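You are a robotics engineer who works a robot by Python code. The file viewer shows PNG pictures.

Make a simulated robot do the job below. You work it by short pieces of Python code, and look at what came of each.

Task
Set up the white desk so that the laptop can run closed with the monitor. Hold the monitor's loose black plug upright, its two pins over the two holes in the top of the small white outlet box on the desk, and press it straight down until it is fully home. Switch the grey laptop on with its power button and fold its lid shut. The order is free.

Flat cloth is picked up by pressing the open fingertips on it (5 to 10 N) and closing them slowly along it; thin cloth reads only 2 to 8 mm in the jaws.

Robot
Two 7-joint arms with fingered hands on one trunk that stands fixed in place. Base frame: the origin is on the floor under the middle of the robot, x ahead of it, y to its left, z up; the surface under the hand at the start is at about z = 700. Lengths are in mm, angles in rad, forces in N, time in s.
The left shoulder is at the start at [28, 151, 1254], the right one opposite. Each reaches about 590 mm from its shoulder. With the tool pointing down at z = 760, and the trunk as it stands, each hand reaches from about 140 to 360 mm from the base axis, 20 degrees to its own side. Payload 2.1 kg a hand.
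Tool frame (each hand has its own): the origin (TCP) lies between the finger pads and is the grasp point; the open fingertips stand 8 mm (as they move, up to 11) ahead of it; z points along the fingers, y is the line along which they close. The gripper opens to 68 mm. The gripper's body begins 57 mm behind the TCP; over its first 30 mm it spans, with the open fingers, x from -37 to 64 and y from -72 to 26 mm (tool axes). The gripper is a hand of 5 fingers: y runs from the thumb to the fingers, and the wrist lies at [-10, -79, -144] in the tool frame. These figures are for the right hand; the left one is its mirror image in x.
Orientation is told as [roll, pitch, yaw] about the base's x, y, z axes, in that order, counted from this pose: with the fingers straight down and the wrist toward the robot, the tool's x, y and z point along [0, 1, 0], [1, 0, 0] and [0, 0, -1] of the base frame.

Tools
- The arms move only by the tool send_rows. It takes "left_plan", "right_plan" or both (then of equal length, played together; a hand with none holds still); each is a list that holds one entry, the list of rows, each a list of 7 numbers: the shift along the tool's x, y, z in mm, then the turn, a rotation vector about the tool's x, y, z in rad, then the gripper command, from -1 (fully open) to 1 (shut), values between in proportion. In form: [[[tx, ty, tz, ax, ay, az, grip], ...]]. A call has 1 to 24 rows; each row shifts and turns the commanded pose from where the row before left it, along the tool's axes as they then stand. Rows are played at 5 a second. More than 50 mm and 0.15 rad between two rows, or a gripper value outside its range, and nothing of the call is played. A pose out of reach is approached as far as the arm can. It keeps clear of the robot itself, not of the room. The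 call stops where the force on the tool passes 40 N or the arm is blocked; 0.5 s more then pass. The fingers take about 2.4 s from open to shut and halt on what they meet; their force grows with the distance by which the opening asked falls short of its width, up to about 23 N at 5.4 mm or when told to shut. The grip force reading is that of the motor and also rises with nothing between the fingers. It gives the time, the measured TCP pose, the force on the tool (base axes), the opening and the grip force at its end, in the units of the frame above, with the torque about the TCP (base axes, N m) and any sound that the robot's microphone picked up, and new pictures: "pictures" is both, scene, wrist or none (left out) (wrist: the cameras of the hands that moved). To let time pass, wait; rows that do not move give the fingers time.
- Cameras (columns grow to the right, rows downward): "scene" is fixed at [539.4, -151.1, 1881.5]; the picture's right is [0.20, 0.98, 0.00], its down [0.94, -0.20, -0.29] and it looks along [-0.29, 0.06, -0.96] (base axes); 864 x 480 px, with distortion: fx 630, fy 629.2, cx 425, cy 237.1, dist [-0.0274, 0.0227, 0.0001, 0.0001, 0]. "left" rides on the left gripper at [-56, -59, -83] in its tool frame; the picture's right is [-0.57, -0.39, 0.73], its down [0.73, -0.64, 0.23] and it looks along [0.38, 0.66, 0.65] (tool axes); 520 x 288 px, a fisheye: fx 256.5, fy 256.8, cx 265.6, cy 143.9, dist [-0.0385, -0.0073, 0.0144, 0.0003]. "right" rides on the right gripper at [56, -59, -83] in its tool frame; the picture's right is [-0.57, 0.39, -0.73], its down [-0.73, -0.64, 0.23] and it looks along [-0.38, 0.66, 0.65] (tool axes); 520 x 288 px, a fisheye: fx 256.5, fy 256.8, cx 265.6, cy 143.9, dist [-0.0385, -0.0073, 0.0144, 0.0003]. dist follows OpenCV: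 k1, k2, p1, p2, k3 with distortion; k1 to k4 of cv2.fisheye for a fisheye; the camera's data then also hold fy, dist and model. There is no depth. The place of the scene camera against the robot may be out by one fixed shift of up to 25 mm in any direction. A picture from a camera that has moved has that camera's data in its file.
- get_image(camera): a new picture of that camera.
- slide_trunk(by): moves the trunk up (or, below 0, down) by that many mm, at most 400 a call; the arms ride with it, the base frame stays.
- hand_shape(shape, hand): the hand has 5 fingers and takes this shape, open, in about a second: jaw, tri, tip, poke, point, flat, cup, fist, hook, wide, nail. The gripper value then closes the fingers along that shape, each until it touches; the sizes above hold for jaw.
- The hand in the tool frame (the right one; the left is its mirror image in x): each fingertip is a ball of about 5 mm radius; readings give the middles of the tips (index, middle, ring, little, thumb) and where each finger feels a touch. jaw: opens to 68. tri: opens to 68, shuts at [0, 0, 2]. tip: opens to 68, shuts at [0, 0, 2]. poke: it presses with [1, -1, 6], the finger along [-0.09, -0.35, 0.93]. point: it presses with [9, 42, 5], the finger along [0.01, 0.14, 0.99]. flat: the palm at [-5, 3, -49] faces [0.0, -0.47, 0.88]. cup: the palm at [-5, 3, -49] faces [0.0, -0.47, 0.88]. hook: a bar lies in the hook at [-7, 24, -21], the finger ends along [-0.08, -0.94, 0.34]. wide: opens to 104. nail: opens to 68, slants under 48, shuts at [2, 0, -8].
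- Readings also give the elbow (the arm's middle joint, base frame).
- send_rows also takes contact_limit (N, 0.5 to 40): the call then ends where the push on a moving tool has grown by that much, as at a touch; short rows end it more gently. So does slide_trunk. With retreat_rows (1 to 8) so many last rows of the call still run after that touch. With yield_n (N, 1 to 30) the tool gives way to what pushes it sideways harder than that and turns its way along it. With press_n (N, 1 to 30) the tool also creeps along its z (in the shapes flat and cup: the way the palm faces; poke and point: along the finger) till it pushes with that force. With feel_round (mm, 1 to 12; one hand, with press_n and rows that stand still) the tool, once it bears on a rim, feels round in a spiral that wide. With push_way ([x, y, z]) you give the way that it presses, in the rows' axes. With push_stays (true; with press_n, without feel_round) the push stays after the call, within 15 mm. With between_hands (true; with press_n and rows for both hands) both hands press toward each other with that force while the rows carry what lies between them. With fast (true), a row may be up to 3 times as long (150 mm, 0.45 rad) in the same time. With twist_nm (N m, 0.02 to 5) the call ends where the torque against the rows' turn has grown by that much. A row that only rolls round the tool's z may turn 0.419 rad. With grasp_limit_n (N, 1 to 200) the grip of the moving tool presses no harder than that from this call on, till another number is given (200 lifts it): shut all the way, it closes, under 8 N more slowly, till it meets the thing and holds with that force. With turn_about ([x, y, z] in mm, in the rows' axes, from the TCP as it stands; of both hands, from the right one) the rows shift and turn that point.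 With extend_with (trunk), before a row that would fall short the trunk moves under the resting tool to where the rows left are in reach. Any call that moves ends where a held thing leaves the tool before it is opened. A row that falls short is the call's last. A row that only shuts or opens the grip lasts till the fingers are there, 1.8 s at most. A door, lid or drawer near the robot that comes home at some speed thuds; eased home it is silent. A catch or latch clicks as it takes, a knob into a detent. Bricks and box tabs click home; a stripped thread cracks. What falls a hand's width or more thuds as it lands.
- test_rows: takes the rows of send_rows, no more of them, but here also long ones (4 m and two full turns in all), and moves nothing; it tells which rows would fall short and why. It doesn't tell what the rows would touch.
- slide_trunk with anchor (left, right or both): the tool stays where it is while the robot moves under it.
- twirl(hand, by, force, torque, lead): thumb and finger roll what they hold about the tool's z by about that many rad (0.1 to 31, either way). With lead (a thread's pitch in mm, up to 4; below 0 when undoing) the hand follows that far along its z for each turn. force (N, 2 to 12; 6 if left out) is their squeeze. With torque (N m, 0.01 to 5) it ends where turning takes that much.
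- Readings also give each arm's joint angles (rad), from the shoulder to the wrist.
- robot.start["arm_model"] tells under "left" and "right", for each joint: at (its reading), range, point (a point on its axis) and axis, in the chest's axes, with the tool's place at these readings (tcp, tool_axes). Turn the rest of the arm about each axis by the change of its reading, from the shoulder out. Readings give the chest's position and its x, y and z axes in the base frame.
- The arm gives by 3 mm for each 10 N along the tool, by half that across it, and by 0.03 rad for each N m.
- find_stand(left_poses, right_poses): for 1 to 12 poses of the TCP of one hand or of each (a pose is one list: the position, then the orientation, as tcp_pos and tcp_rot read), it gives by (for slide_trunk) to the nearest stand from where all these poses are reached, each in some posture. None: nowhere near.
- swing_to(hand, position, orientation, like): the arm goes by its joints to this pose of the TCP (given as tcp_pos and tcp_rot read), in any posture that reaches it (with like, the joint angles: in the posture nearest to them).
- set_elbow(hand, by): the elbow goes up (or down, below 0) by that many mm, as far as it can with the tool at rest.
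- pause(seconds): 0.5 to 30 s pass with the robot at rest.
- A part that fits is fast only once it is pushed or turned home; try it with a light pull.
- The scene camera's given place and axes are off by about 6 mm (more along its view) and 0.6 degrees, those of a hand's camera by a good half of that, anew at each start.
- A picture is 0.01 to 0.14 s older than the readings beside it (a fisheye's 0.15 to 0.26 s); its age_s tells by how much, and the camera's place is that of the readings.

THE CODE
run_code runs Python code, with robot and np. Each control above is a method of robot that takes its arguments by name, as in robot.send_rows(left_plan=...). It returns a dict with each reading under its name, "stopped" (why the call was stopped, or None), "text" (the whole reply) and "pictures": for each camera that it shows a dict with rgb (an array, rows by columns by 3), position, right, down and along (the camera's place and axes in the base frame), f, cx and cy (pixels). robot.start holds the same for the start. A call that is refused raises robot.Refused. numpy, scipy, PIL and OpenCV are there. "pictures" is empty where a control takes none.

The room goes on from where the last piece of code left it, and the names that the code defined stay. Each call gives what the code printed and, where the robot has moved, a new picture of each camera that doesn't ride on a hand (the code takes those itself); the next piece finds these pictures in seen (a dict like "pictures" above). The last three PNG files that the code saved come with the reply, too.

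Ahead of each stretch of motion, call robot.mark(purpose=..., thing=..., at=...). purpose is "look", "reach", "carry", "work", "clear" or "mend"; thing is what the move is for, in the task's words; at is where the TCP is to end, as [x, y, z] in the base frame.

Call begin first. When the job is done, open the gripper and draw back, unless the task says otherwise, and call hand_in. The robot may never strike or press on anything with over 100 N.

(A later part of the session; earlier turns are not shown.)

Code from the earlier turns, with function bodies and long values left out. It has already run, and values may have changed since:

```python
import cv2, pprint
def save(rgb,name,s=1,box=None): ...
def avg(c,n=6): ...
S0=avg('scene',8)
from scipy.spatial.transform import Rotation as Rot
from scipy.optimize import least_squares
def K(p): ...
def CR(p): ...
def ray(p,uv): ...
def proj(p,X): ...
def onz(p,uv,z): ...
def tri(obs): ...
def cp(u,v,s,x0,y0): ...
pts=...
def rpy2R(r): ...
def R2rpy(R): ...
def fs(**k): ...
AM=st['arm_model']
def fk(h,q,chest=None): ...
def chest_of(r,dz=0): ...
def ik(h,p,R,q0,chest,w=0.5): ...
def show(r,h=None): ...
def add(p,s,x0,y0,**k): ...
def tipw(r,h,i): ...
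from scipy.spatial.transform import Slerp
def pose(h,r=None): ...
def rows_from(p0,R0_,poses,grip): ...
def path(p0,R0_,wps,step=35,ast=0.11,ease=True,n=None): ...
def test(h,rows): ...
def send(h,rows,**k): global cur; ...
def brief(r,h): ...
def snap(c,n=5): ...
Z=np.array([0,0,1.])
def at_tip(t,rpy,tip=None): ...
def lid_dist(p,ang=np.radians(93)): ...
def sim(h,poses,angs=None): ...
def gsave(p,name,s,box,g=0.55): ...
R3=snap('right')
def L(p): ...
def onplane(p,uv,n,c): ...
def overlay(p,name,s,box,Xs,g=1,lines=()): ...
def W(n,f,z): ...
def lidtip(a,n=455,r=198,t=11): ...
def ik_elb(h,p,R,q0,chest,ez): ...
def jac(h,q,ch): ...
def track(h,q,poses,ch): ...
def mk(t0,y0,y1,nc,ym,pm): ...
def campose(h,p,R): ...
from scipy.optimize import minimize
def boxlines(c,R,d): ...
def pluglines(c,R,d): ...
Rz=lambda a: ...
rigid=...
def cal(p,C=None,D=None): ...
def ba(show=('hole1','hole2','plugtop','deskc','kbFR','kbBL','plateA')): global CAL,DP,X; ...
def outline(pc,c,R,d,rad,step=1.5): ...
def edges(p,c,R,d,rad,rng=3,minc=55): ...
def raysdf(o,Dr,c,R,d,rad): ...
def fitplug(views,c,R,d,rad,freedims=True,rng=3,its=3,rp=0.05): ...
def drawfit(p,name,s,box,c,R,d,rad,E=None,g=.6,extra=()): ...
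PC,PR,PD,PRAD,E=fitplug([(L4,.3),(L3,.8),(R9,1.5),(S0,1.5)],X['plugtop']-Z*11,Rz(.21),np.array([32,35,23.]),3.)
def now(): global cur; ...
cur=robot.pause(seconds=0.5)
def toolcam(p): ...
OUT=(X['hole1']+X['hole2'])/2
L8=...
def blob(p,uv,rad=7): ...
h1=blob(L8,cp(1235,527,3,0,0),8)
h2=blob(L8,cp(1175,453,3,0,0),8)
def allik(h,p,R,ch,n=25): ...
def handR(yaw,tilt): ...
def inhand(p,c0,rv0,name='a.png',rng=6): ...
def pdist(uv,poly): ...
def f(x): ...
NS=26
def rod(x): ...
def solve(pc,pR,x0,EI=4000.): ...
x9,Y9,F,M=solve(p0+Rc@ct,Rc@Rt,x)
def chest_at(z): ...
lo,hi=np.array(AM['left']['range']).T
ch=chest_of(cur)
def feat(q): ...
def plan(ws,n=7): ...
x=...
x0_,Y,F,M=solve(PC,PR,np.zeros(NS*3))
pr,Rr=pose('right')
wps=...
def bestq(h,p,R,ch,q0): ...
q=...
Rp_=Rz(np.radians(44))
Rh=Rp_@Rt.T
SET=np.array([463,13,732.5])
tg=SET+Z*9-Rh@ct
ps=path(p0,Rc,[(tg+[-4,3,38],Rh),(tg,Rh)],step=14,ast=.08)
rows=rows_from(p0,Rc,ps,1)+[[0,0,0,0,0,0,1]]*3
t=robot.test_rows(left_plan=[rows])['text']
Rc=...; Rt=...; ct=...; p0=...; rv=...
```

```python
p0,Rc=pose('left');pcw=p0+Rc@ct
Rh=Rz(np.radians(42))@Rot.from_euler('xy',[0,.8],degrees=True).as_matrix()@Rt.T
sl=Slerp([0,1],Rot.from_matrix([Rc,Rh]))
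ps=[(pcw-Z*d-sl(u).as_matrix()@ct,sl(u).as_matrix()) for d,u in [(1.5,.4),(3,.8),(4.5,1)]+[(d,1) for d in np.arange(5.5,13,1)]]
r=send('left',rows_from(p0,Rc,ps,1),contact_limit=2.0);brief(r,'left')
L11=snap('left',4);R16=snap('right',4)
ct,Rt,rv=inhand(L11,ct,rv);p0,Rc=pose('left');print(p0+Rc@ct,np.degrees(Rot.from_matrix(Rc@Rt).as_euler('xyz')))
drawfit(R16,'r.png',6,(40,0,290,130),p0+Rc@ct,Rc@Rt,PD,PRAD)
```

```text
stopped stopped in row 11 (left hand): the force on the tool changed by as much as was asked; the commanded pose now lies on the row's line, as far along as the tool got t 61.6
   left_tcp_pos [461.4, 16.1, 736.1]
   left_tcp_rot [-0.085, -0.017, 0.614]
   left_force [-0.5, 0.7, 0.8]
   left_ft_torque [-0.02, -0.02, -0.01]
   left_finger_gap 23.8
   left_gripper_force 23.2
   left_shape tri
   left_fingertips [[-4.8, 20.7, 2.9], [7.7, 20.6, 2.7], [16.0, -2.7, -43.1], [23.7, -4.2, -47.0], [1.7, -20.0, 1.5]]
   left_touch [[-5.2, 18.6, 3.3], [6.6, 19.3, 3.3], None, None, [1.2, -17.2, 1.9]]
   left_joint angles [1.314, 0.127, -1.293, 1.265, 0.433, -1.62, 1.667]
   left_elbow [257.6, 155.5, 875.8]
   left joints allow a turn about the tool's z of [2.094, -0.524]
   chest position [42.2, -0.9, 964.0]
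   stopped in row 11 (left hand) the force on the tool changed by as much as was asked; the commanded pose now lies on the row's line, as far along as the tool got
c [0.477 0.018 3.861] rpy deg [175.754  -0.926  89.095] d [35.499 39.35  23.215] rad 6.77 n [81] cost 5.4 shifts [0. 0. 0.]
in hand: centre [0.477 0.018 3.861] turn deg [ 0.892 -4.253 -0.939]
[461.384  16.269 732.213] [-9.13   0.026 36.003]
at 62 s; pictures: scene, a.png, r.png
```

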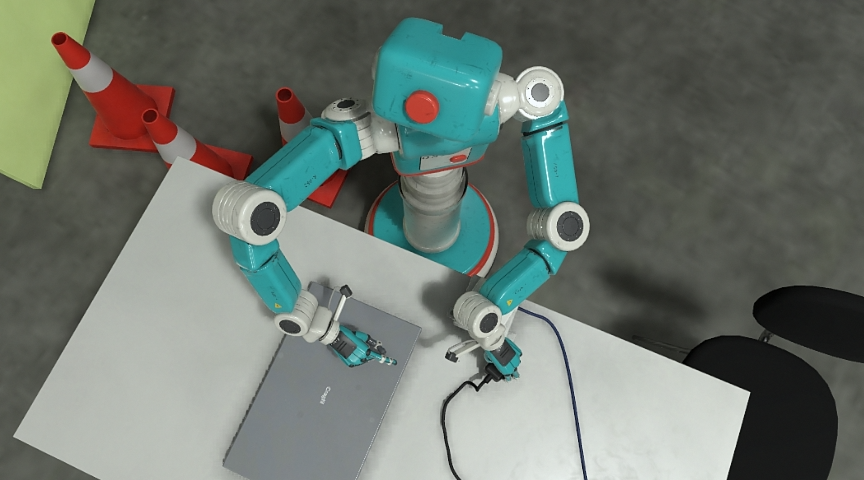

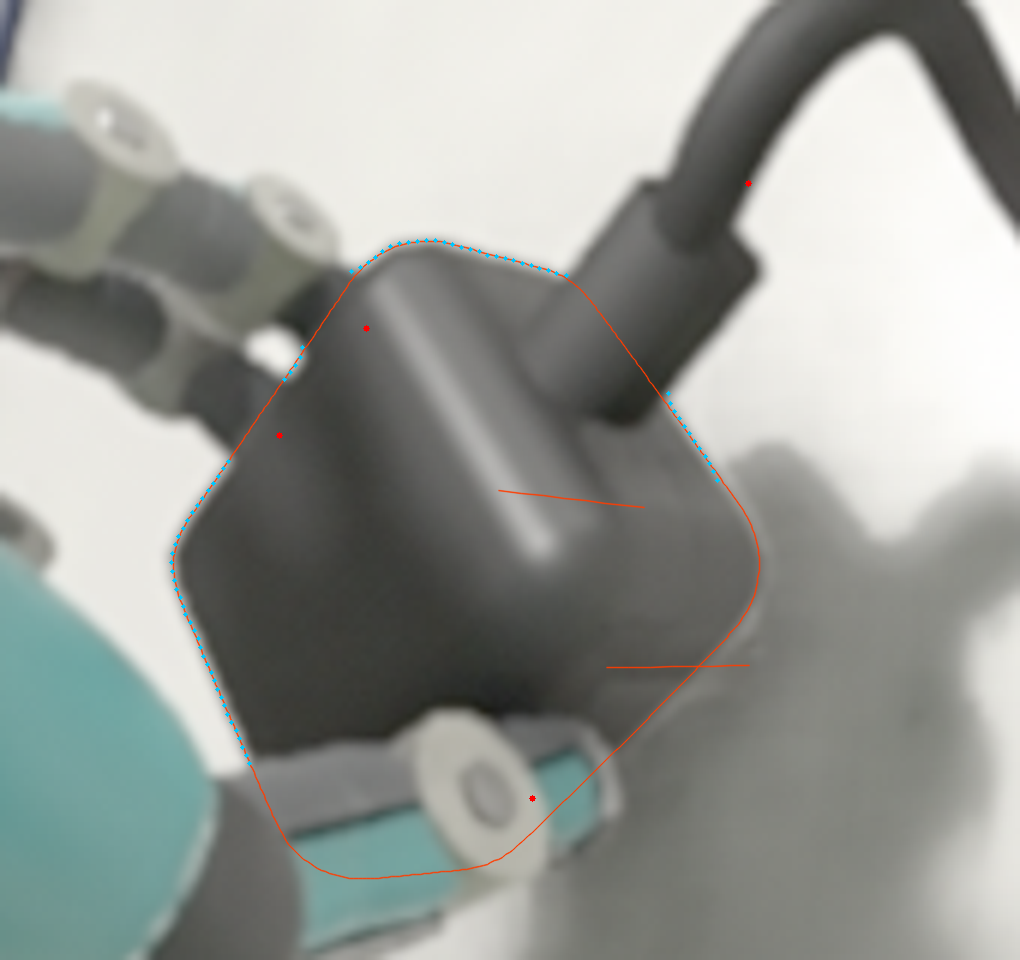

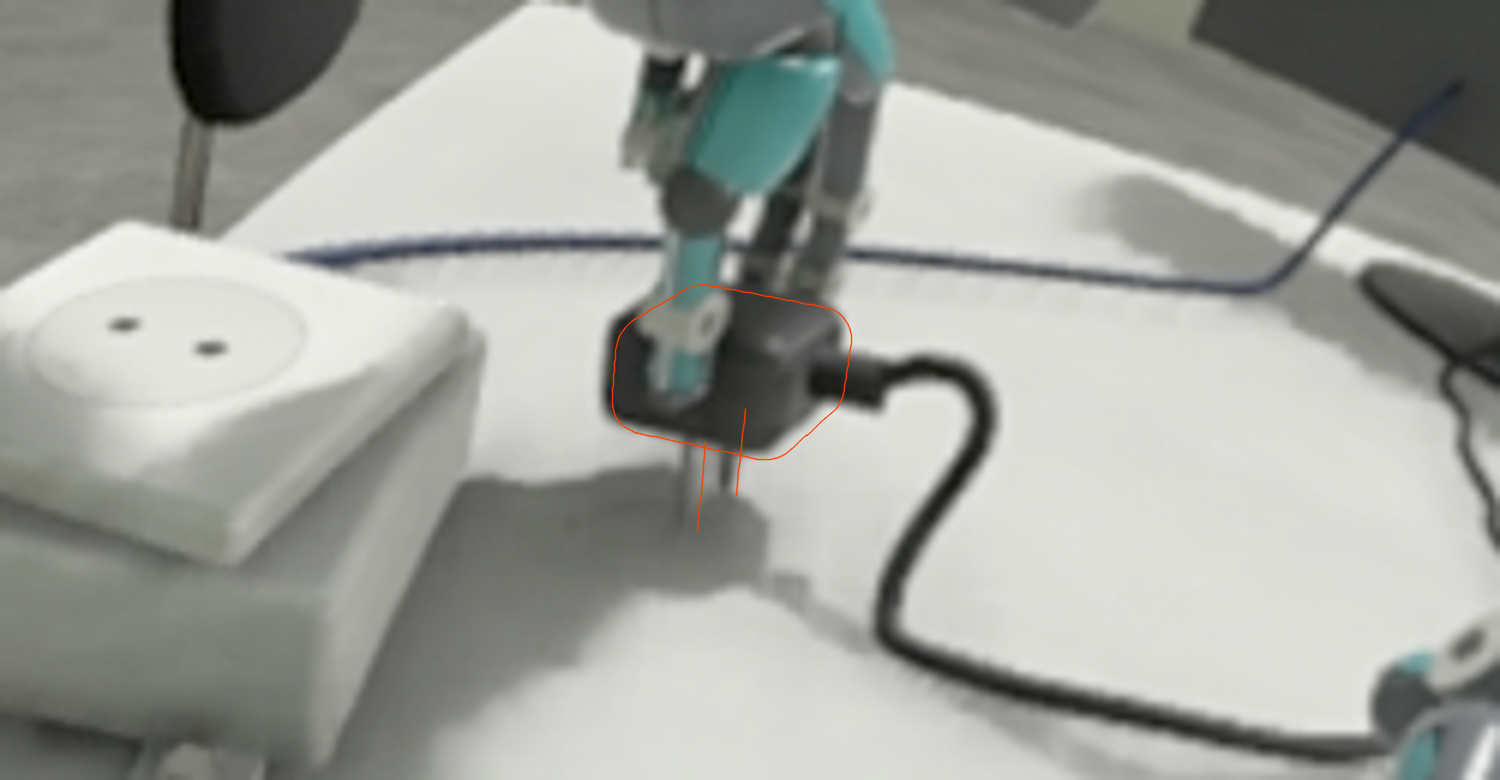

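```python
p0,Rc=pose('left');piv=p0+Rc@(ct+Rt@[0,0,-31])
ps=[]
for a in (.04,.085):
    D=cv2.Rodrigues(Rc[:,1]*a)[0];ps.append((piv+D@(p0-piv)+Z*.2,D@Rc))
rows=rows_from(p0,Rc,ps,1)+[[0,0,0,0,0,0,g] for g in (.35,.2,.05,-.1,-.25,-.4,-.5,-.5,-.5,-.5)]
r=send('left',rows);brief(r,'left')
L12=snap('left',6);R17=snap('right',6);stL12=r
gsave(L12,'l.png',2,(0,0,520,288),.7);gsave(R17,'r.png',6,(40,0,290,130),.7)
```

```text
stopped None t 64.5
   left_tcp_pos [464.2, 12.9, 736.5]
   left_tcp_rot [0.005, -0.019, 0.612]
   left_force [0.1, 0.8, -0.2]
   left_mean force [-0.09, 0.19, 0.2]
   left_ft_torque [0.0, 0.0, -0.03]
   left_finger_gap 52.5
   left_gripper_force 0.0
   left_shape tri
   left_fingertips [[-5.3, 29.5, 2.8], [5.8, 30.0, 2.9], [16.2, -4.2, -36.6], [23.7, -5.1, -41.1], [-0.3, -30.7, 1.9]]
   left_joint angles [1.349, 0.042, -1.311, 1.127, 0.449, -1.644, 1.599]
   left_elbow [261.4, 136.4, 882.5]
   left joints allow a turn about the tool's z of [2.094, -0.524]
   chest position [42.8, -2.0, 963.7]
at 65 s; pictures: scene, l.png, r.png
```

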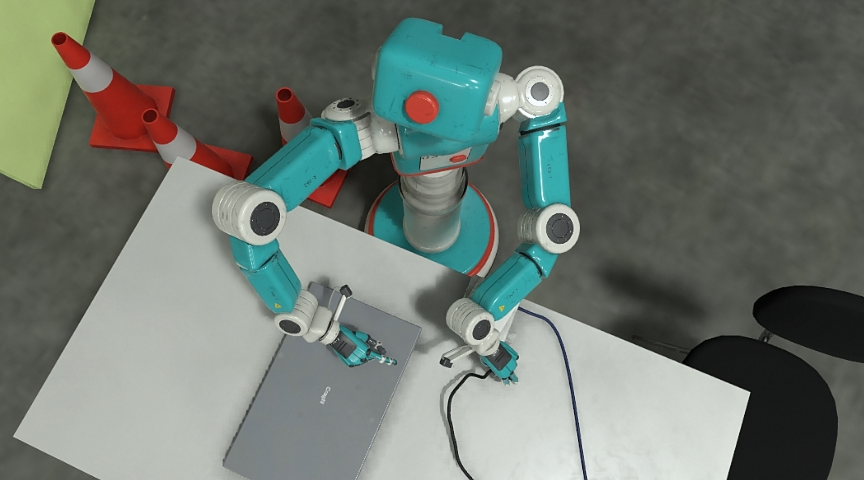

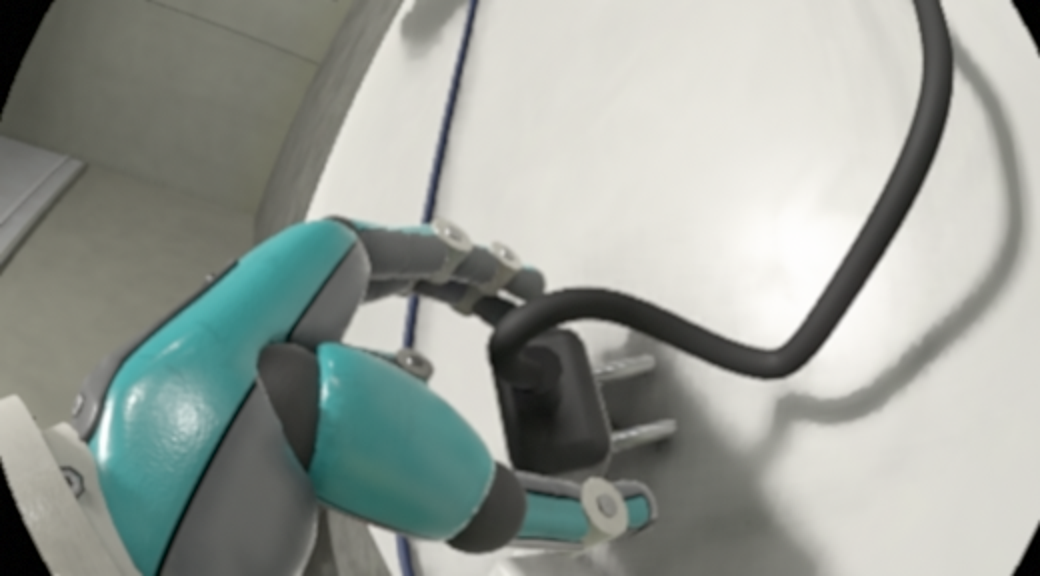

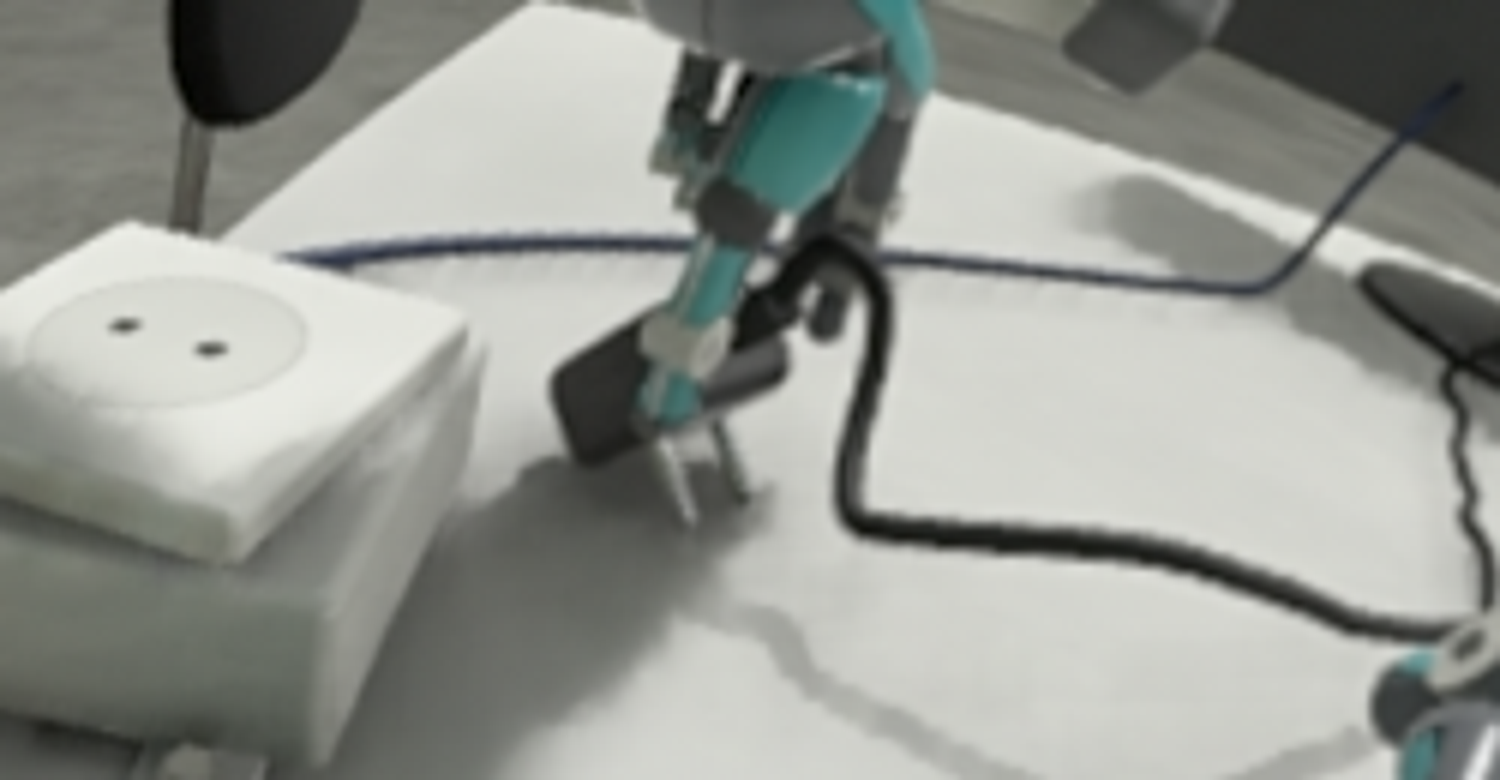

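```python
ta=tri([(cal(L12),cp(674,429,2,0,0)),(cal(R17),cp(692,522,6,40,0))]);tb=tri([(cal(L12),cp(652,362,2,0,0)),(cal(R17),cp(746,498,6,40,0))]);print(ta,tb)
d=tb[0]-ta[0];yw=np.arctan2(d[1],d[0]);Rg0=Rz(yw)@Rot.from_euler('x',-45,degrees=True).as_matrix();c0=(ta[0]+tb[0])/2+Rg0@[0,0,31];print(np.degrees(yw),c0)
# size of a hand camera: its lowest corner as seen by the other hand
o,dd=ray(cal(R17),cp(1130,95,6,40,0));cpos=cal(L12)['position'];print('camera corner rel.',o+dd*((cpos-o)@dd)-cpos)
p0,Rc=pose('left')
for pos,rp in [([440,150,755],[-.3,-.45,-1.0]),([440,150,755],[-.45,-.4,-.7]),([440,150,755],[-.55,-.35,-.5])]:
    c=campose('left',np.array(pos),rpy2R(rp));print(rp,c['position'].round(),proj(c,[OUT,OUT+Z*50,c0]).round().tolist())
    ps=path(p0,Rc,[(p0+Z*50,Rc),(np.array([455,80,795.]),rpy2R([-.15,-.15,0.1])),(np.array(pos),rpy2R(rp))],ast=.13)
    print(len(ps),robot.test_rows(left_plan=[rows_from(p0,Rc,ps[::2]+ps[-1:],-.5)])['text'][:330])
    o=track('left',cur['left_joint angles'],ps,chest_of(cur));print('   ',o[-1][0],o[-1][2][[3,5]].round().tolist())
```

```text
(array([454.811,   4.17 , 704.655]), [array([-2.7,  2.3]), array([1.1, 1. ])]) (array([473.226,  12.345, 702.885]), [array([-3.2,  3. ]), array([1.5, 1.1])])
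23.9403177277558 [455.124  28.292 725.69 ]
camera corner rel. [ 1.542 -1.329  1.117]
[-0.3, -0.45, -1.0] [367. 212. 816.] [[426.0, 34.0], [391.0, -26.0], [328.0, 105.0]]
19 every row is in reach
left fingertips at the last pose, as now bent (base frame): [[449.0, 125.0, 766.0], [459.0, 129.0, 763.0], [452.0, 179.0, 780.0], [459.0, 185.0, 781.0], [424.0, 173.0, 739.0]]
    [ 1.135  0.714 -0.899  0.882  2.217 -1.213 -1.218] [[214.0, 279.0, 873.0], [414.0, 294.0, 840.0]]
[-0.45, -0.4, -0.7] [363. 197. 824.] [[472.0, 58.0], [452.0, -14.0], [356.0, 99.0]]
17 every row is in reach
left fingertips at the last pose, as now bent (base frame): [[457.0, 128.0, 765.0], [465.0, 135.0, 761.0], [448.0, 183.0, 777.0], [453.0, 190.0, 776.0], [417.0, 168.0, 740.0]]
    [ 1.022  0.831 -0.88   1.139  2.195 -0.957 -0.896] [[191.0, 299.0, 867.0], [391.0, 289.0, 838.0]]
[-0.55, -0.35, -0.5] [363. 188. 829.] [[501.0, 87.0], [495.0, 8.0], [376.0, 102.0]]
16 every row is in reach
left fingertips at the last pose, as now bent (base frame): [[461.0, 132.0, 764.0], [467.0, 140.0, 759.0], [445.0, 185.0, 774.0], [448.0, 194.0, 773.0], [414.0, 164.0, 742.0]]
    [ 0.963  0.898 -0.884  1.283  2.153 -0.788 -0.66 ] [[177.0, 310.0, 867.0], [377.0, 284.0, 836.0]]
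at 65 s; pictures: scene
```

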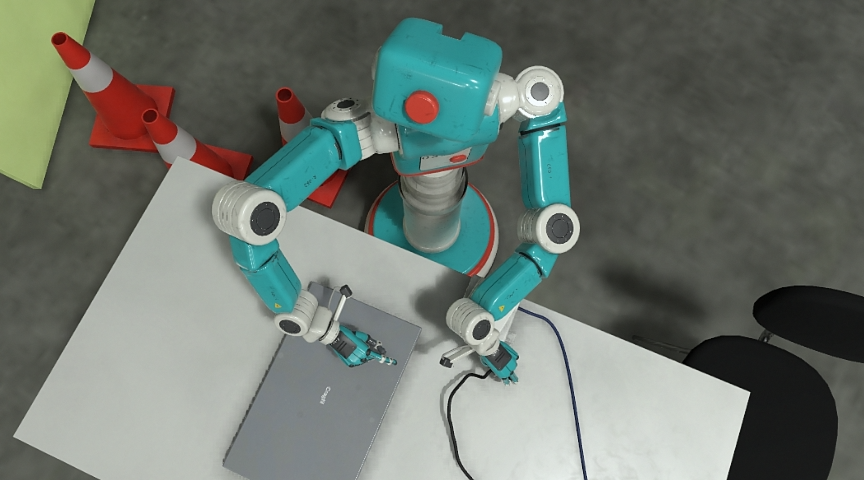

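```python
pos=np.array([440,152,755.]);Rk=rpy2R([-.52,-.45,-.8])
c=campose('left',pos,Rk);print(c['position'].round(),proj(c,[OUT,OUT+Z*50,c0]).round().tolist())
ps=path(p0,Rc,[(p0+Z*52,Rc),(np.array([455,80,797.]),rpy2R([-.2,-.15,0.0])),(pos,Rk)],step=22,ast=.128)
rows=rows_from(p0,Rc,ps,-.5)+[[0,0,0,0,0,0,-.5]]*2;print(len(rows),max(np.linalg.norm(r_[3:6]) for r_ in rows))
t=robot.test_rows(left_plan=[rows])['text'];print(t)
if t.startswith('every'):
    robot.mark(purpose='clear',thing="the monitor's black plug",at=pos.tolist())
    r=send('left',rows);brief(r,'left')
    L13=snap('left',6);R18=snap('right',6);S7=snap('scene',6);stL13=r
    gsave(L13,'l.png',5,(270,0,520,160),.7);gsave(R18,'r.png',6,(40,0,290,130),.7);gsave(S7,'s.png',12,(460,330,540,400),.6)
```

```text
[371. 214. 820.] [[453.0, 69.0], [433.0, 2.0], [343.0, 114.0]]
22 0.12239881136779612
every row is in reach
left fingertips at the last pose, as now bent (base frame): [[454.0, 129.0, 767.0], [462.0, 134.0, 762.0], [452.0, 185.0, 774.0], [458.0, 192.0, 773.0], [420.0, 171.0, 739.0]]
stopped None t 69.9
   left_tcp_pos [438.8, 153.5, 752.2]
   left_tcp_rot [-0.519, -0.448, -0.794]
   left_force [-1.4, -0.2, -0.4]
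   left_mean force [0.16, 0.08, -0.15]
   left_ft_torque [-0.01, 0.01, 0.0]
   left_finger_gap 52.5
   left_gripper_force 0.0
   left_shape tri
   left_fingertips [[-5.3, 29.5, 2.8], [5.8, 30.0, 2.9], [16.2, -4.2, -36.6], [23.7, -5.1, -41.1], [-0.3, -30.7, 1.9]]
   left_joint angles [1.054, 0.71, -0.789, 0.899, 2.217, -1.208, -1.038]
   left_elbow [206.7, 281.2, 862.7]
   left joints allow a turn about the tool's z of [0.175, -2.793]
   chest position [42.0, 0.5, 962.9]
at 70 s; pictures: scene, l.png, r.png, s.png
```

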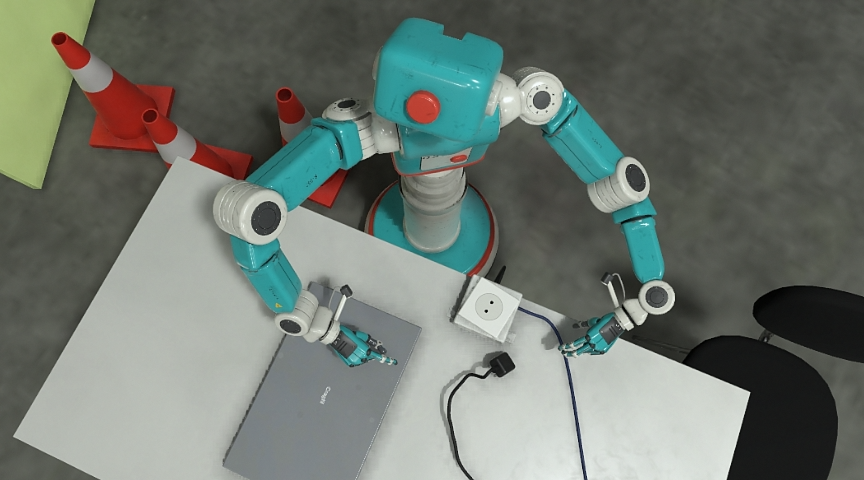

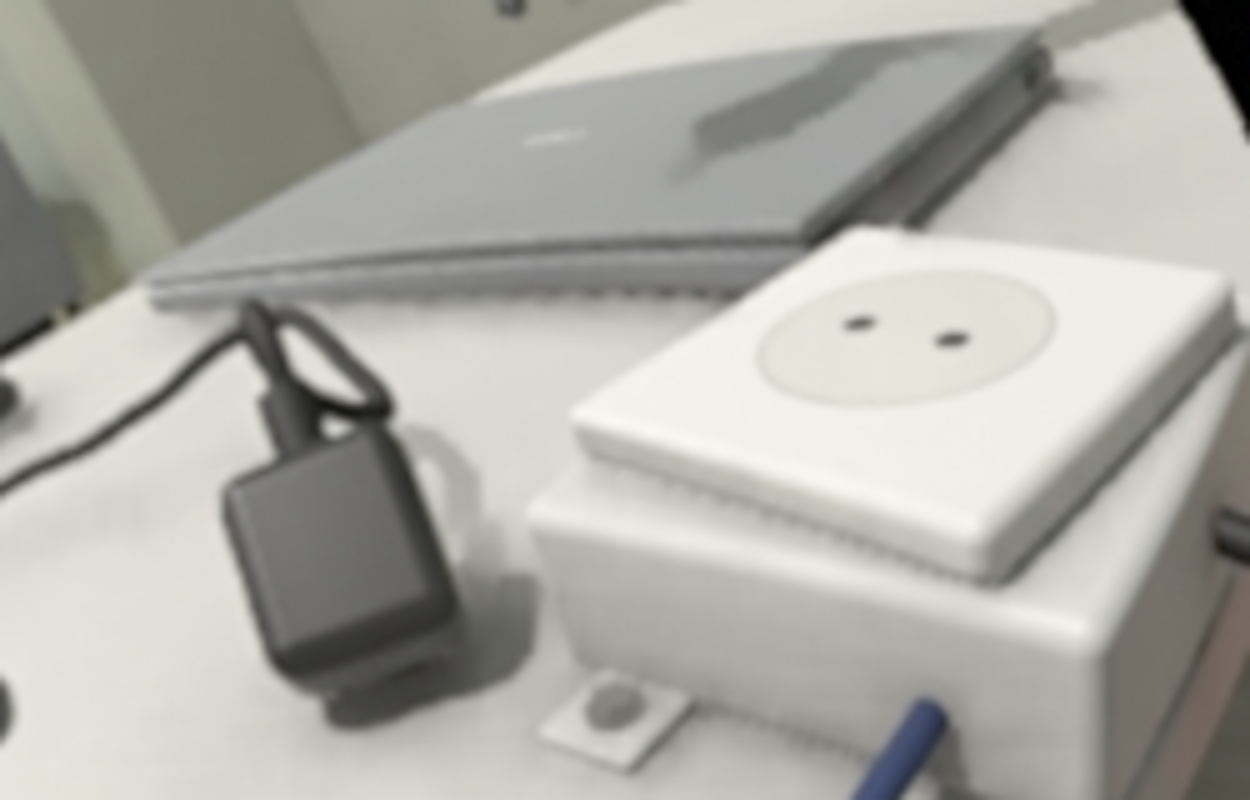

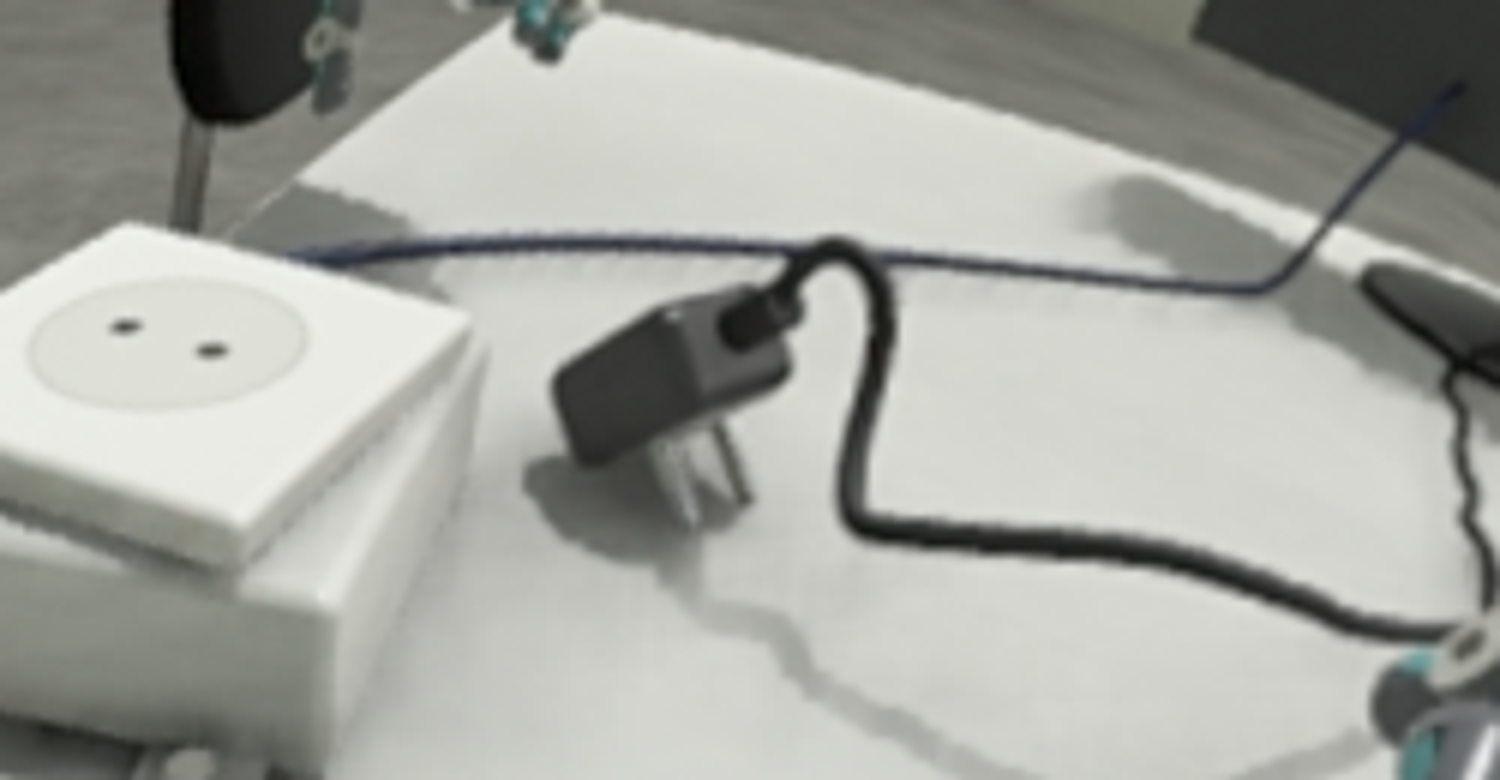

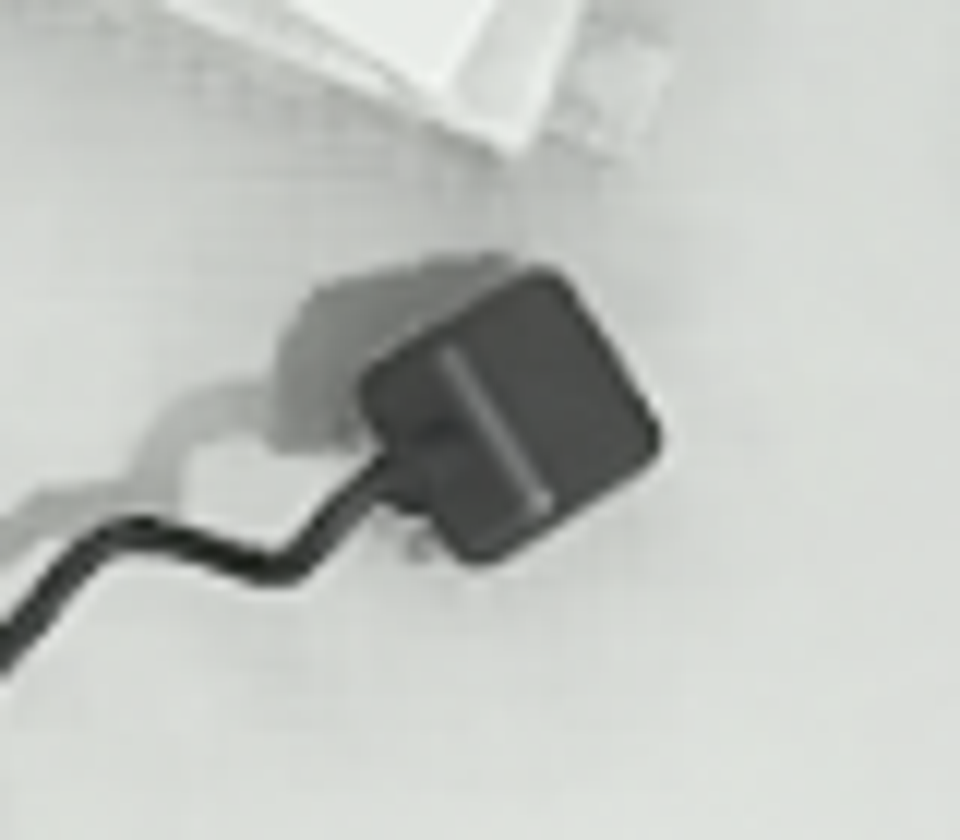

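```python
pts['hole1']+=[(L8,h1),(L13,blob(L13,cp(952,339,5,270,0),5)),(R18,blob(R18,cp(125,326,6,40,0),4.5))]
pts['hole2']+=[(L8,h2),(L13,blob(L13,cp(860,323,5,270,0),5)),(R18,blob(R18,cp(211,350,6,40,0),4.5))]
rigid=[k for k in rigid if k[0] is not R3]
ba()
PC2,PR2,_,_,E=fitplug([(L13,1.),(R18,1.),(S7,1.)],c0+[0,1,-3],Rg0,PD,PRAD,freedims=False,rng=5,rp=.2,its=5)
drawfit(L13,'l.png',8,(300,60,400,160),PC2,PR2,PD,PRAD,E[0]);drawfit(R18,'r.png',10,(110,25,210,110),PC2,PR2,PD,PRAD,E[1])
```

```text
{'scene': array([21.55 , -4.55 ,  4.15 , -0.004, -0.   , -0.001]), 'left': array([-0.062,  1.109,  1.224, -0.003, -0.005, -0.006]), 'right': array([-0.097,  1.561, -1.869, -0.006,  0.003,  0.004])} cost 31.07292605847743
hole1 [346.2  34.8 741.4] [0.1, 0.3, 0.0, 0.2, 0.2, 0.1, 0.1, 0.0, 0.0, 0.0]
hole2 [359.6  21.2 741.4] [0.0, 0.1, 0.0, 0.1, 0.2, 0.1, 0.1, 0.0, 0.0, 0.0]
plugtop [497.1 219.9 743. ] [0.2, 0.3, 0.3, 0.1, 0.4, 0.2]
deskc [599.5 466.9 697.6] [0.0, 0.0]
kbFR [ 322.9 -183.7  716.9] [0.6, 0.1, 0.1, 0.1]
kbBL [ 521.3 -466.5  717.1] [0.3, 0.3, 0.1]
plateA [353.6 -30.4 738.5] [0.8, 0.1, 0.6, 0.4, 0.6, 0.1]
[[-0.6, -0.0], [0.3, 0.2], [0.1, -0.6], [-1.1, -0.1], [0.5, 0.2], [0.1, -1.2], [-0.2, -1.4], [0.3, -0.9], [-0.7, -0.1], [0.5, 0.2], [0.2, 0.1], [0.6, 0.2]]
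c [458.158  28.816 724.486] rpy deg [-43.476  -1.076  20.496] d [35.499 39.35  23.215] rad 6.77 n [65, 56, 34] cost 17.8 shifts [-0.622 -0.123  0.345  0.563  0.642 -0.124  0.037 -0.463 -0.207]
at 70 s; pictures: l.png, r.png
```

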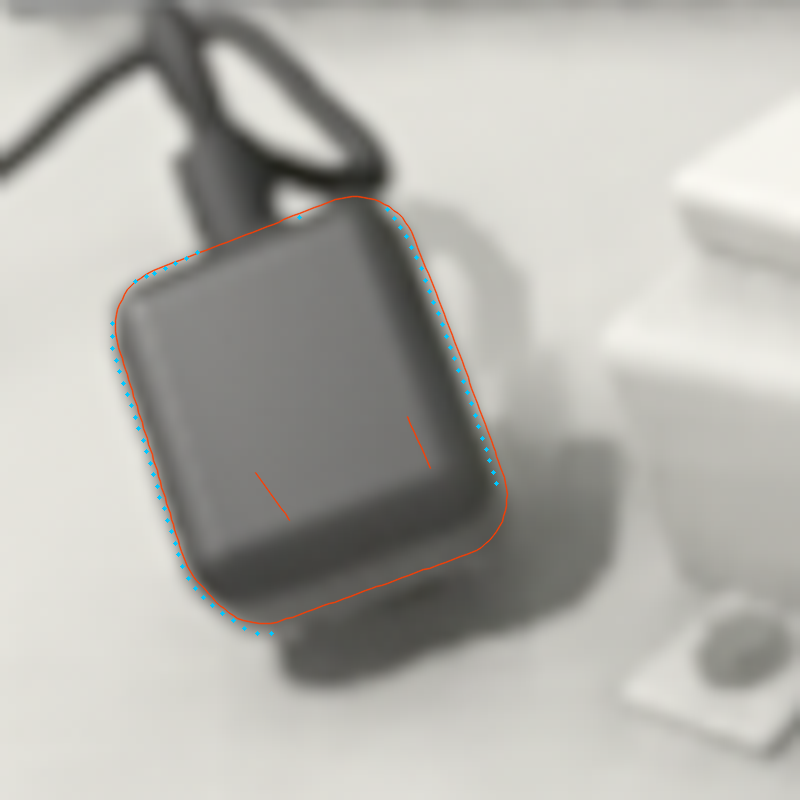

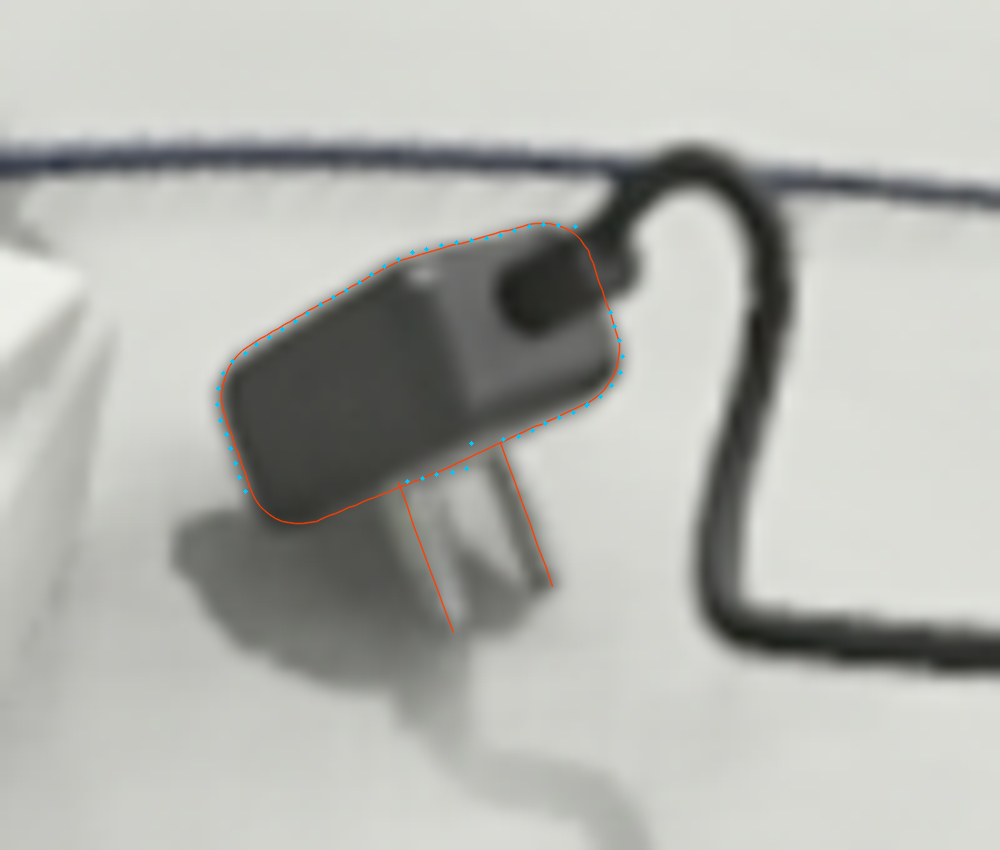

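```python
def jac(h,q,ch):
    m=AM[h];R=np.eye(3);t=np.zeros(3);J=[];A=[]
    for i in range(7):
        a=np.array(m['axis'][i]);a=a/np.linalg.norm(a);p=np.array(m['point'][i])
        J.append(R@p+t);A.append(R@a)
        Ri=cv2.Rodrigues(a*(q[i]-m['at'][i]))[0]
        t=R@(p-Ri@p)+t;R=R@Ri
    p=R@np.array(m['tcp'])+t;Rt=R@np.array(m['tool_axes']).T
    cpos,C=ch;p=C@p+cpos;Rt=C@Rt;J=np.array(J)@C.T+cpos;A=np.array(A)@C.T
    p=p+Rt@np.array([-2.0,4.5,2.0])
    return p,Rt,J,np.r_[np.cross(A,p-J).T,A.T*200]
ch=chest_of(cur);qs=np.array(cur['right_joint angles'])
RG=rpy2R([-np.radians(35),0,np.radians(20.5)]);G2=PC2-RG@[0,0,3.5];print(G2)
def swingsim(Q,n=10):
    for i in range(len(Q)-1):
        for u in np.arange(1,n+1)/n:
            a,b,J,_=jac('right',Q[i]+(Q[i+1]-Q[i])*u,ch)
            print(i,'%.1f'%u,a.round(),R2rpy(b).round(2),'elb',J[3].round(),'wr',J[5].round(),'cam',(a+b@[60,-65,-85]).round())
PRE=(np.array([440,-10,815.]),rpy2R([-.25,0,.36]))
for ez in (900,960):
    qt,e=ik_elb('right',*PRE,np.array([1.4,.2,-1.2,1.4,.7,-1.3,.9]),ch,ez);print(qt,e)
    swingsim([qs,qt])
    o=track('right',qt,path(*PRE,[(G2-RG[:,2]*45,RG),(G2,RG)]),ch);print(o[-1][0],o[-1][1],o[-1][2][[3,5]].round().tolist())
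```

```text
[457.455  30.696 727.353]
[ 1.406  0.279 -1.143  1.609  0.626 -1.581  0.654] 0.0002702438030869831
0 0.1 [ 398. -257.  779.] [ 0.37 -0.31  0.18] elb [ 146. -339. 1023.] wr [ 291. -338.  880.] cam [ 303. -249.  856.]
0 0.2 [ 391. -317.  771.] [ 0.29 -0.31 -0.02] elb [ 110. -357. 1004.] wr [ 269. -364.  877.] cam [ 300. -282.  846.]
0 0.3 [ 380. -347.  748.] [ 0.27 -0.27 -0.18] elb [  86. -366.  970.] wr [ 256. -371.  859.] cam [ 299. -296.  825.]
0 0.4 [ 376. -344.  716.] [ 0.28 -0.19 -0.28] elb [  79. -365.  930.] wr [ 259. -359.  835.] cam [ 306. -288.  800.]
0 0.5 [ 386. -310.  689.] [ 0.29 -0.11 -0.3 ] elb [  90. -354.  890.] wr [ 278. -328.  817.] cam [ 324. -256.  780.]
0 0.6 [ 405. -254.  676.] [ 0.28 -0.03 -0.23] elb [ 118. -333.  859.] wr [ 308. -281.  812.] cam [ 347. -206.  773.]
0 0.7 [ 427. -187.  685.] [ 0.25  0.02 -0.1 ] elb [ 157. -305.  843.] wr [ 341. -222.  826.] cam [ 367. -143.  783.]
0 0.8 [ 443. -119.  714.] [0.15 0.03 0.06] elb [ 199. -270.  845.] wr [ 366. -154.  860.] cam [378. -77. 809.]
0 0.9 [450. -59. 759.] [-0.01  0.02  0.22] elb [ 238. -230.  865.] wr [373. -83. 907.] cam [375. -14. 845.]
0 1.0 [445. -11. 814.] [-0.25 -0.    0.36] elb [ 265. -186.  900.] wr [357. -14. 957.] cam [356.  41. 881.]
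[ 1.343 -0.088 -1.502  1.102  0.311 -1.449  0.723] 0.006681082989787187 [[257.0, -104.0, 879.0], [352.0, 74.0, 851.0]]
[ 1.737  0.346 -1.584  1.608  0.911 -1.339  0.903] 0.0002854005232674595
0 0.1 [ 398. -261.  784.] [ 0.41 -0.31  0.14] elb [ 145. -339. 1026.] wr [ 288. -342.  883.] cam [ 303. -253.  861.]
0 0.2 [ 388. -321.  777.] [ 0.38 -0.3  -0.1 ] elb [ 107. -357. 1008.] wr [ 263. -370.  879.] cam [ 299. -288.  854.]
0 0.3 [ 377. -345.  752.] [ 0.41 -0.25 -0.28] elb [  84. -366.  974.] wr [ 250. -376.  858.] cam [ 299. -300.  835.]
0 0.4 [ 377. -331.  719.] [ 0.46 -0.15 -0.38] elb [  80. -365.  934.] wr [ 256. -360.  832.] cam [ 309. -286.  811.]
0 0.5 [ 391. -284.  694.] [ 0.5  -0.05 -0.36] elb [  97. -355.  898.] wr [ 280. -324.  814.] cam [ 330. -248.  794.]
0 0.6 [ 412. -218.  687.] [ 0.5   0.03 -0.26] elb [ 131. -336.  873.] wr [ 314. -272.  814.] cam [ 355. -191.  793.]
0 0.7 [ 430. -146.  701.] [ 0.45  0.06 -0.09] elb [ 174. -309.  867.] wr [ 348. -209.  833.] cam [ 373. -123.  807.]
0 0.8 [440. -83. 729.] [0.31 0.06 0.09] elb [ 217. -276.  882.] wr [ 369. -141.  870.] cam [378. -57. 832.]
0 0.9 [444. -37. 767.] [0.08 0.03 0.25] elb [ 252. -239.  914.] wr [372. -74. 915.] cam [371.  -0. 859.]
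0 1.0 [445. -11. 814.] [-0.25  0.    0.36] elb [ 271. -198.  960.] wr [357. -14. 957.] cam [356.  41. 881.]
[ 1.573 -0.115 -1.878  1.102  0.659 -1.333  0.946] 0.006712953350003605 [[267.0, -99.0, 918.0], [352.0, 74.0, 851.0]]
at 70 s; pictures: none, as the robot has not moved
```

```python
qt,e=ik_elb('right',*PRE,np.array([1.4,.2,-1.2,1.4,.7,-1.3,.9]),ch,915)
def planR(ws,n=8):
    def f(x):
        Q=np.r_[qs[None],x.reshape(-1,7),qt[None]];res=list((np.diff(Q,axis=0)*.6).ravel());prev=jac('right',qs,ch)[0]
        for i in range(len(Q)-1):
            for u in np.arange(1,n+1)/n:
                a,b,J,_=jac('right',Q[i]+(Q[i+1]-Q[i])*u,ch)
                res+=list((a-prev)/40)+[min(a[2]-(778 if a[1]<-150 else 808),0)/4,min(J[5][2]-840,0)/5,min((a+b@[60,-65,-85])[2]-800,0)/5,(1+b[2,2])*2];prev=a
        return np.array(res)
    k=len(ws);s=least_squares(f,np.ravel(ws),bounds=(np.tile(lo+.15,k),np.tile(hi-.15,k)),max_nfev=80)
    return np.r_[qs[None],s.x.reshape(-1,7),qt[None]],s.cost
Q,c=planR(np.array([(qs+qt)/2+[0,.3,0,0,0,0,0]]));print(c,Q.round(2));swingsim(Q,8)
```

```text
4.7442328807705065 [[-0.78  2.28  0.08  1.74  1.1   0.61  1.14]
 [ 0.61  1.17 -0.29  2.36  0.87 -1.    0.7 ]
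 [ 1.49  0.31 -1.25  1.61  0.71 -1.52  0.73]]
0 0.1 [ 392. -207.  785.] [ 0.43 -0.3   0.29] elb [ 158. -331. 1029.] wr [ 297. -307.  882.] cam [ 297. -216.  863.]
0 0.2 [ 390. -228.  793.] [ 0.36 -0.32  0.21] elb [ 130. -346. 1022.] wr [ 284. -311.  894.] cam [ 293. -222.  869.]
0 0.4 [ 387. -237.  800.] [ 0.31 -0.33  0.15] elb [ 106. -357. 1007.] wr [ 273. -307.  902.] cam [ 290. -221.  873.]
0 0.5 [ 384. -235.  807.] [ 0.28 -0.34  0.12] elb [  90. -364.  985.] wr [ 266. -297.  909.] cam [ 287. -212.  877.]
0 0.6 [ 383. -224.  815.] [ 0.25 -0.36  0.12] elb [  82. -366.  959.] wr [ 262. -281.  916.] cam [ 285. -198.  883.]
0 0.8 [ 383. -204.  827.] [ 0.21 -0.38  0.15] elb [  85. -364.  933.] wr [ 260. -261.  927.] cam [ 283. -178.  892.]
0 0.9 [ 383. -180.  845.] [ 0.17 -0.41  0.2 ] elb [  98. -358.  908.] wr [ 258. -238.  942.] cam [ 279. -155.  905.]
0 1.0 [ 380. -153.  867.] [ 0.09 -0.45  0.29] elb [ 119. -347.  889.] wr [ 254. -213.  961.] cam [ 272. -131.  920.]
1 0.1 [ 395. -145.  853.] [ 0.15 -0.39  0.24] elb [ 137. -334.  876.] wr [ 274. -205.  953.] cam [ 291. -122.  914.]
1 0.2 [ 408. -130.  839.] [ 0.18 -0.32  0.22] elb [ 159. -319.  867.] wr [ 294. -190.  947.] cam [ 309. -107.  907.]
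1 0.4 [ 419. -110.  826.] [ 0.18 -0.26  0.23] elb [ 181. -302.  864.] wr [ 313. -169.  943.] cam [324. -87. 901.]
1 0.5 [427. -86. 817.] [ 0.15 -0.19  0.26] elb [ 203. -283.  865.] wr [ 329. -143.  942.] cam [336. -62. 896.]
1 0.6 [433. -63. 810.] [ 0.09 -0.13  0.29] elb [ 223. -261.  872.] wr [ 342. -113.  943.] cam [345. -35. 892.]
1 0.8 [437. -42. 807.] [ 0.01 -0.07  0.33] elb [ 242. -239.  882.] wr [351. -80. 947.] cam [351.  -8. 888.]
1 0.9 [441. -24. 808.] [-0.11 -0.03  0.35] elb [ 257. -216.  897.] wr [356. -47. 951.] cam [354.  18. 884.]
1 1.0 [445. -11. 814.] [-0.25  0.    0.36] elb [ 268. -192.  915.] wr [357. -14. 957.] cam [356.  41. 881.]
at 70 s; pictures: none, as the robot has not moved
```

```python
robot.mark(purpose='reach',thing="the monitor's black plug",at=[float(v) for v in G2])
a,b,_,_=jac('right',Q[1],ch)
try:
    cur=robot.swing_to(hand='right',position=a.tolist(),orientation=R2rpy(b).tolist(),like=Q[1].tolist());brief(cur,'right')
    qn=np.array(cur['right_joint angles'])
    zmin=min(jac('right',qn+(qt-qn)*u,ch)[0][2] for u in np.linspace(0,1,20));print(zmin)
    if not cur['stopped'] and zmin>795:
        cur=robot.hand_shape(shape='tri',hand='right')
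        a,b,_,_=jac('right',qt,ch)
        cur=robot.swing_to(hand='right',position=a.tolist(),orientation=R2rpy(b).tolist(),like=qt.tolist());brief(cur,'right')
        R19=snap('right',6);stR19=cur;gsave(R19,'r.png',3,(0,0,520,288),.7)
except robot.Refused as e: print('refused',e)
```

```text
stopped None t 73.0
   right_tcp_pos [380.8, -153.6, 867.2]
   right_tcp_rot [0.092, -0.446, 0.289]
   right_force [0.2, 0.9, -0.4]
   right_ft_torque [0.02, -0.03, 0.04]
   right_finger_gap 0.0
   right_gripper_force 0.1
   right_shape point
   right_fingertips [[9.3, 41.8, -0.3], [-7.0, -3.6, -37.3], [-15.9, -6.4, -41.5], [-24.3, -7.4, -43.6], [12.6, 20.3, -18.0]]
   right_joint angles [0.668, 1.194, -0.354, 2.36, 0.855, -0.986, 0.728]
   right_elbow [119.7, -352.8, 896.6]
   chest position [41.7, -0.1, 964.3]
807.8218365862286
stopped None t 75.9
   right_tcp_pos [445.5, -9.1, 813.0]
   right_tcp_rot [-0.249, -0.001, 0.36]
   right_force [-0.3, 0.2, 0.3]
   right_ft_torque [0.01, -0.01, -0.04]
   right_finger_gap 65.0
   right_gripper_force 0.1
   right_shape tri
   right_fingertips [[5.8, 38.2, 1.5], [-6.0, 39.4, 2.9], [-15.6, -4.8, -37.5], [-23.7, -7.0, -41.2], [1.1, -39.2, 0.4]]
   right_joint angles [1.456, 0.293, -1.215, 1.602, 0.67, -1.541, 0.702]
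   right_elbow [267.1, -191.3, 910.0]
   chest position [43.7, 1.3, 965.2]
at 76 s; pictures: scene, r.png
```

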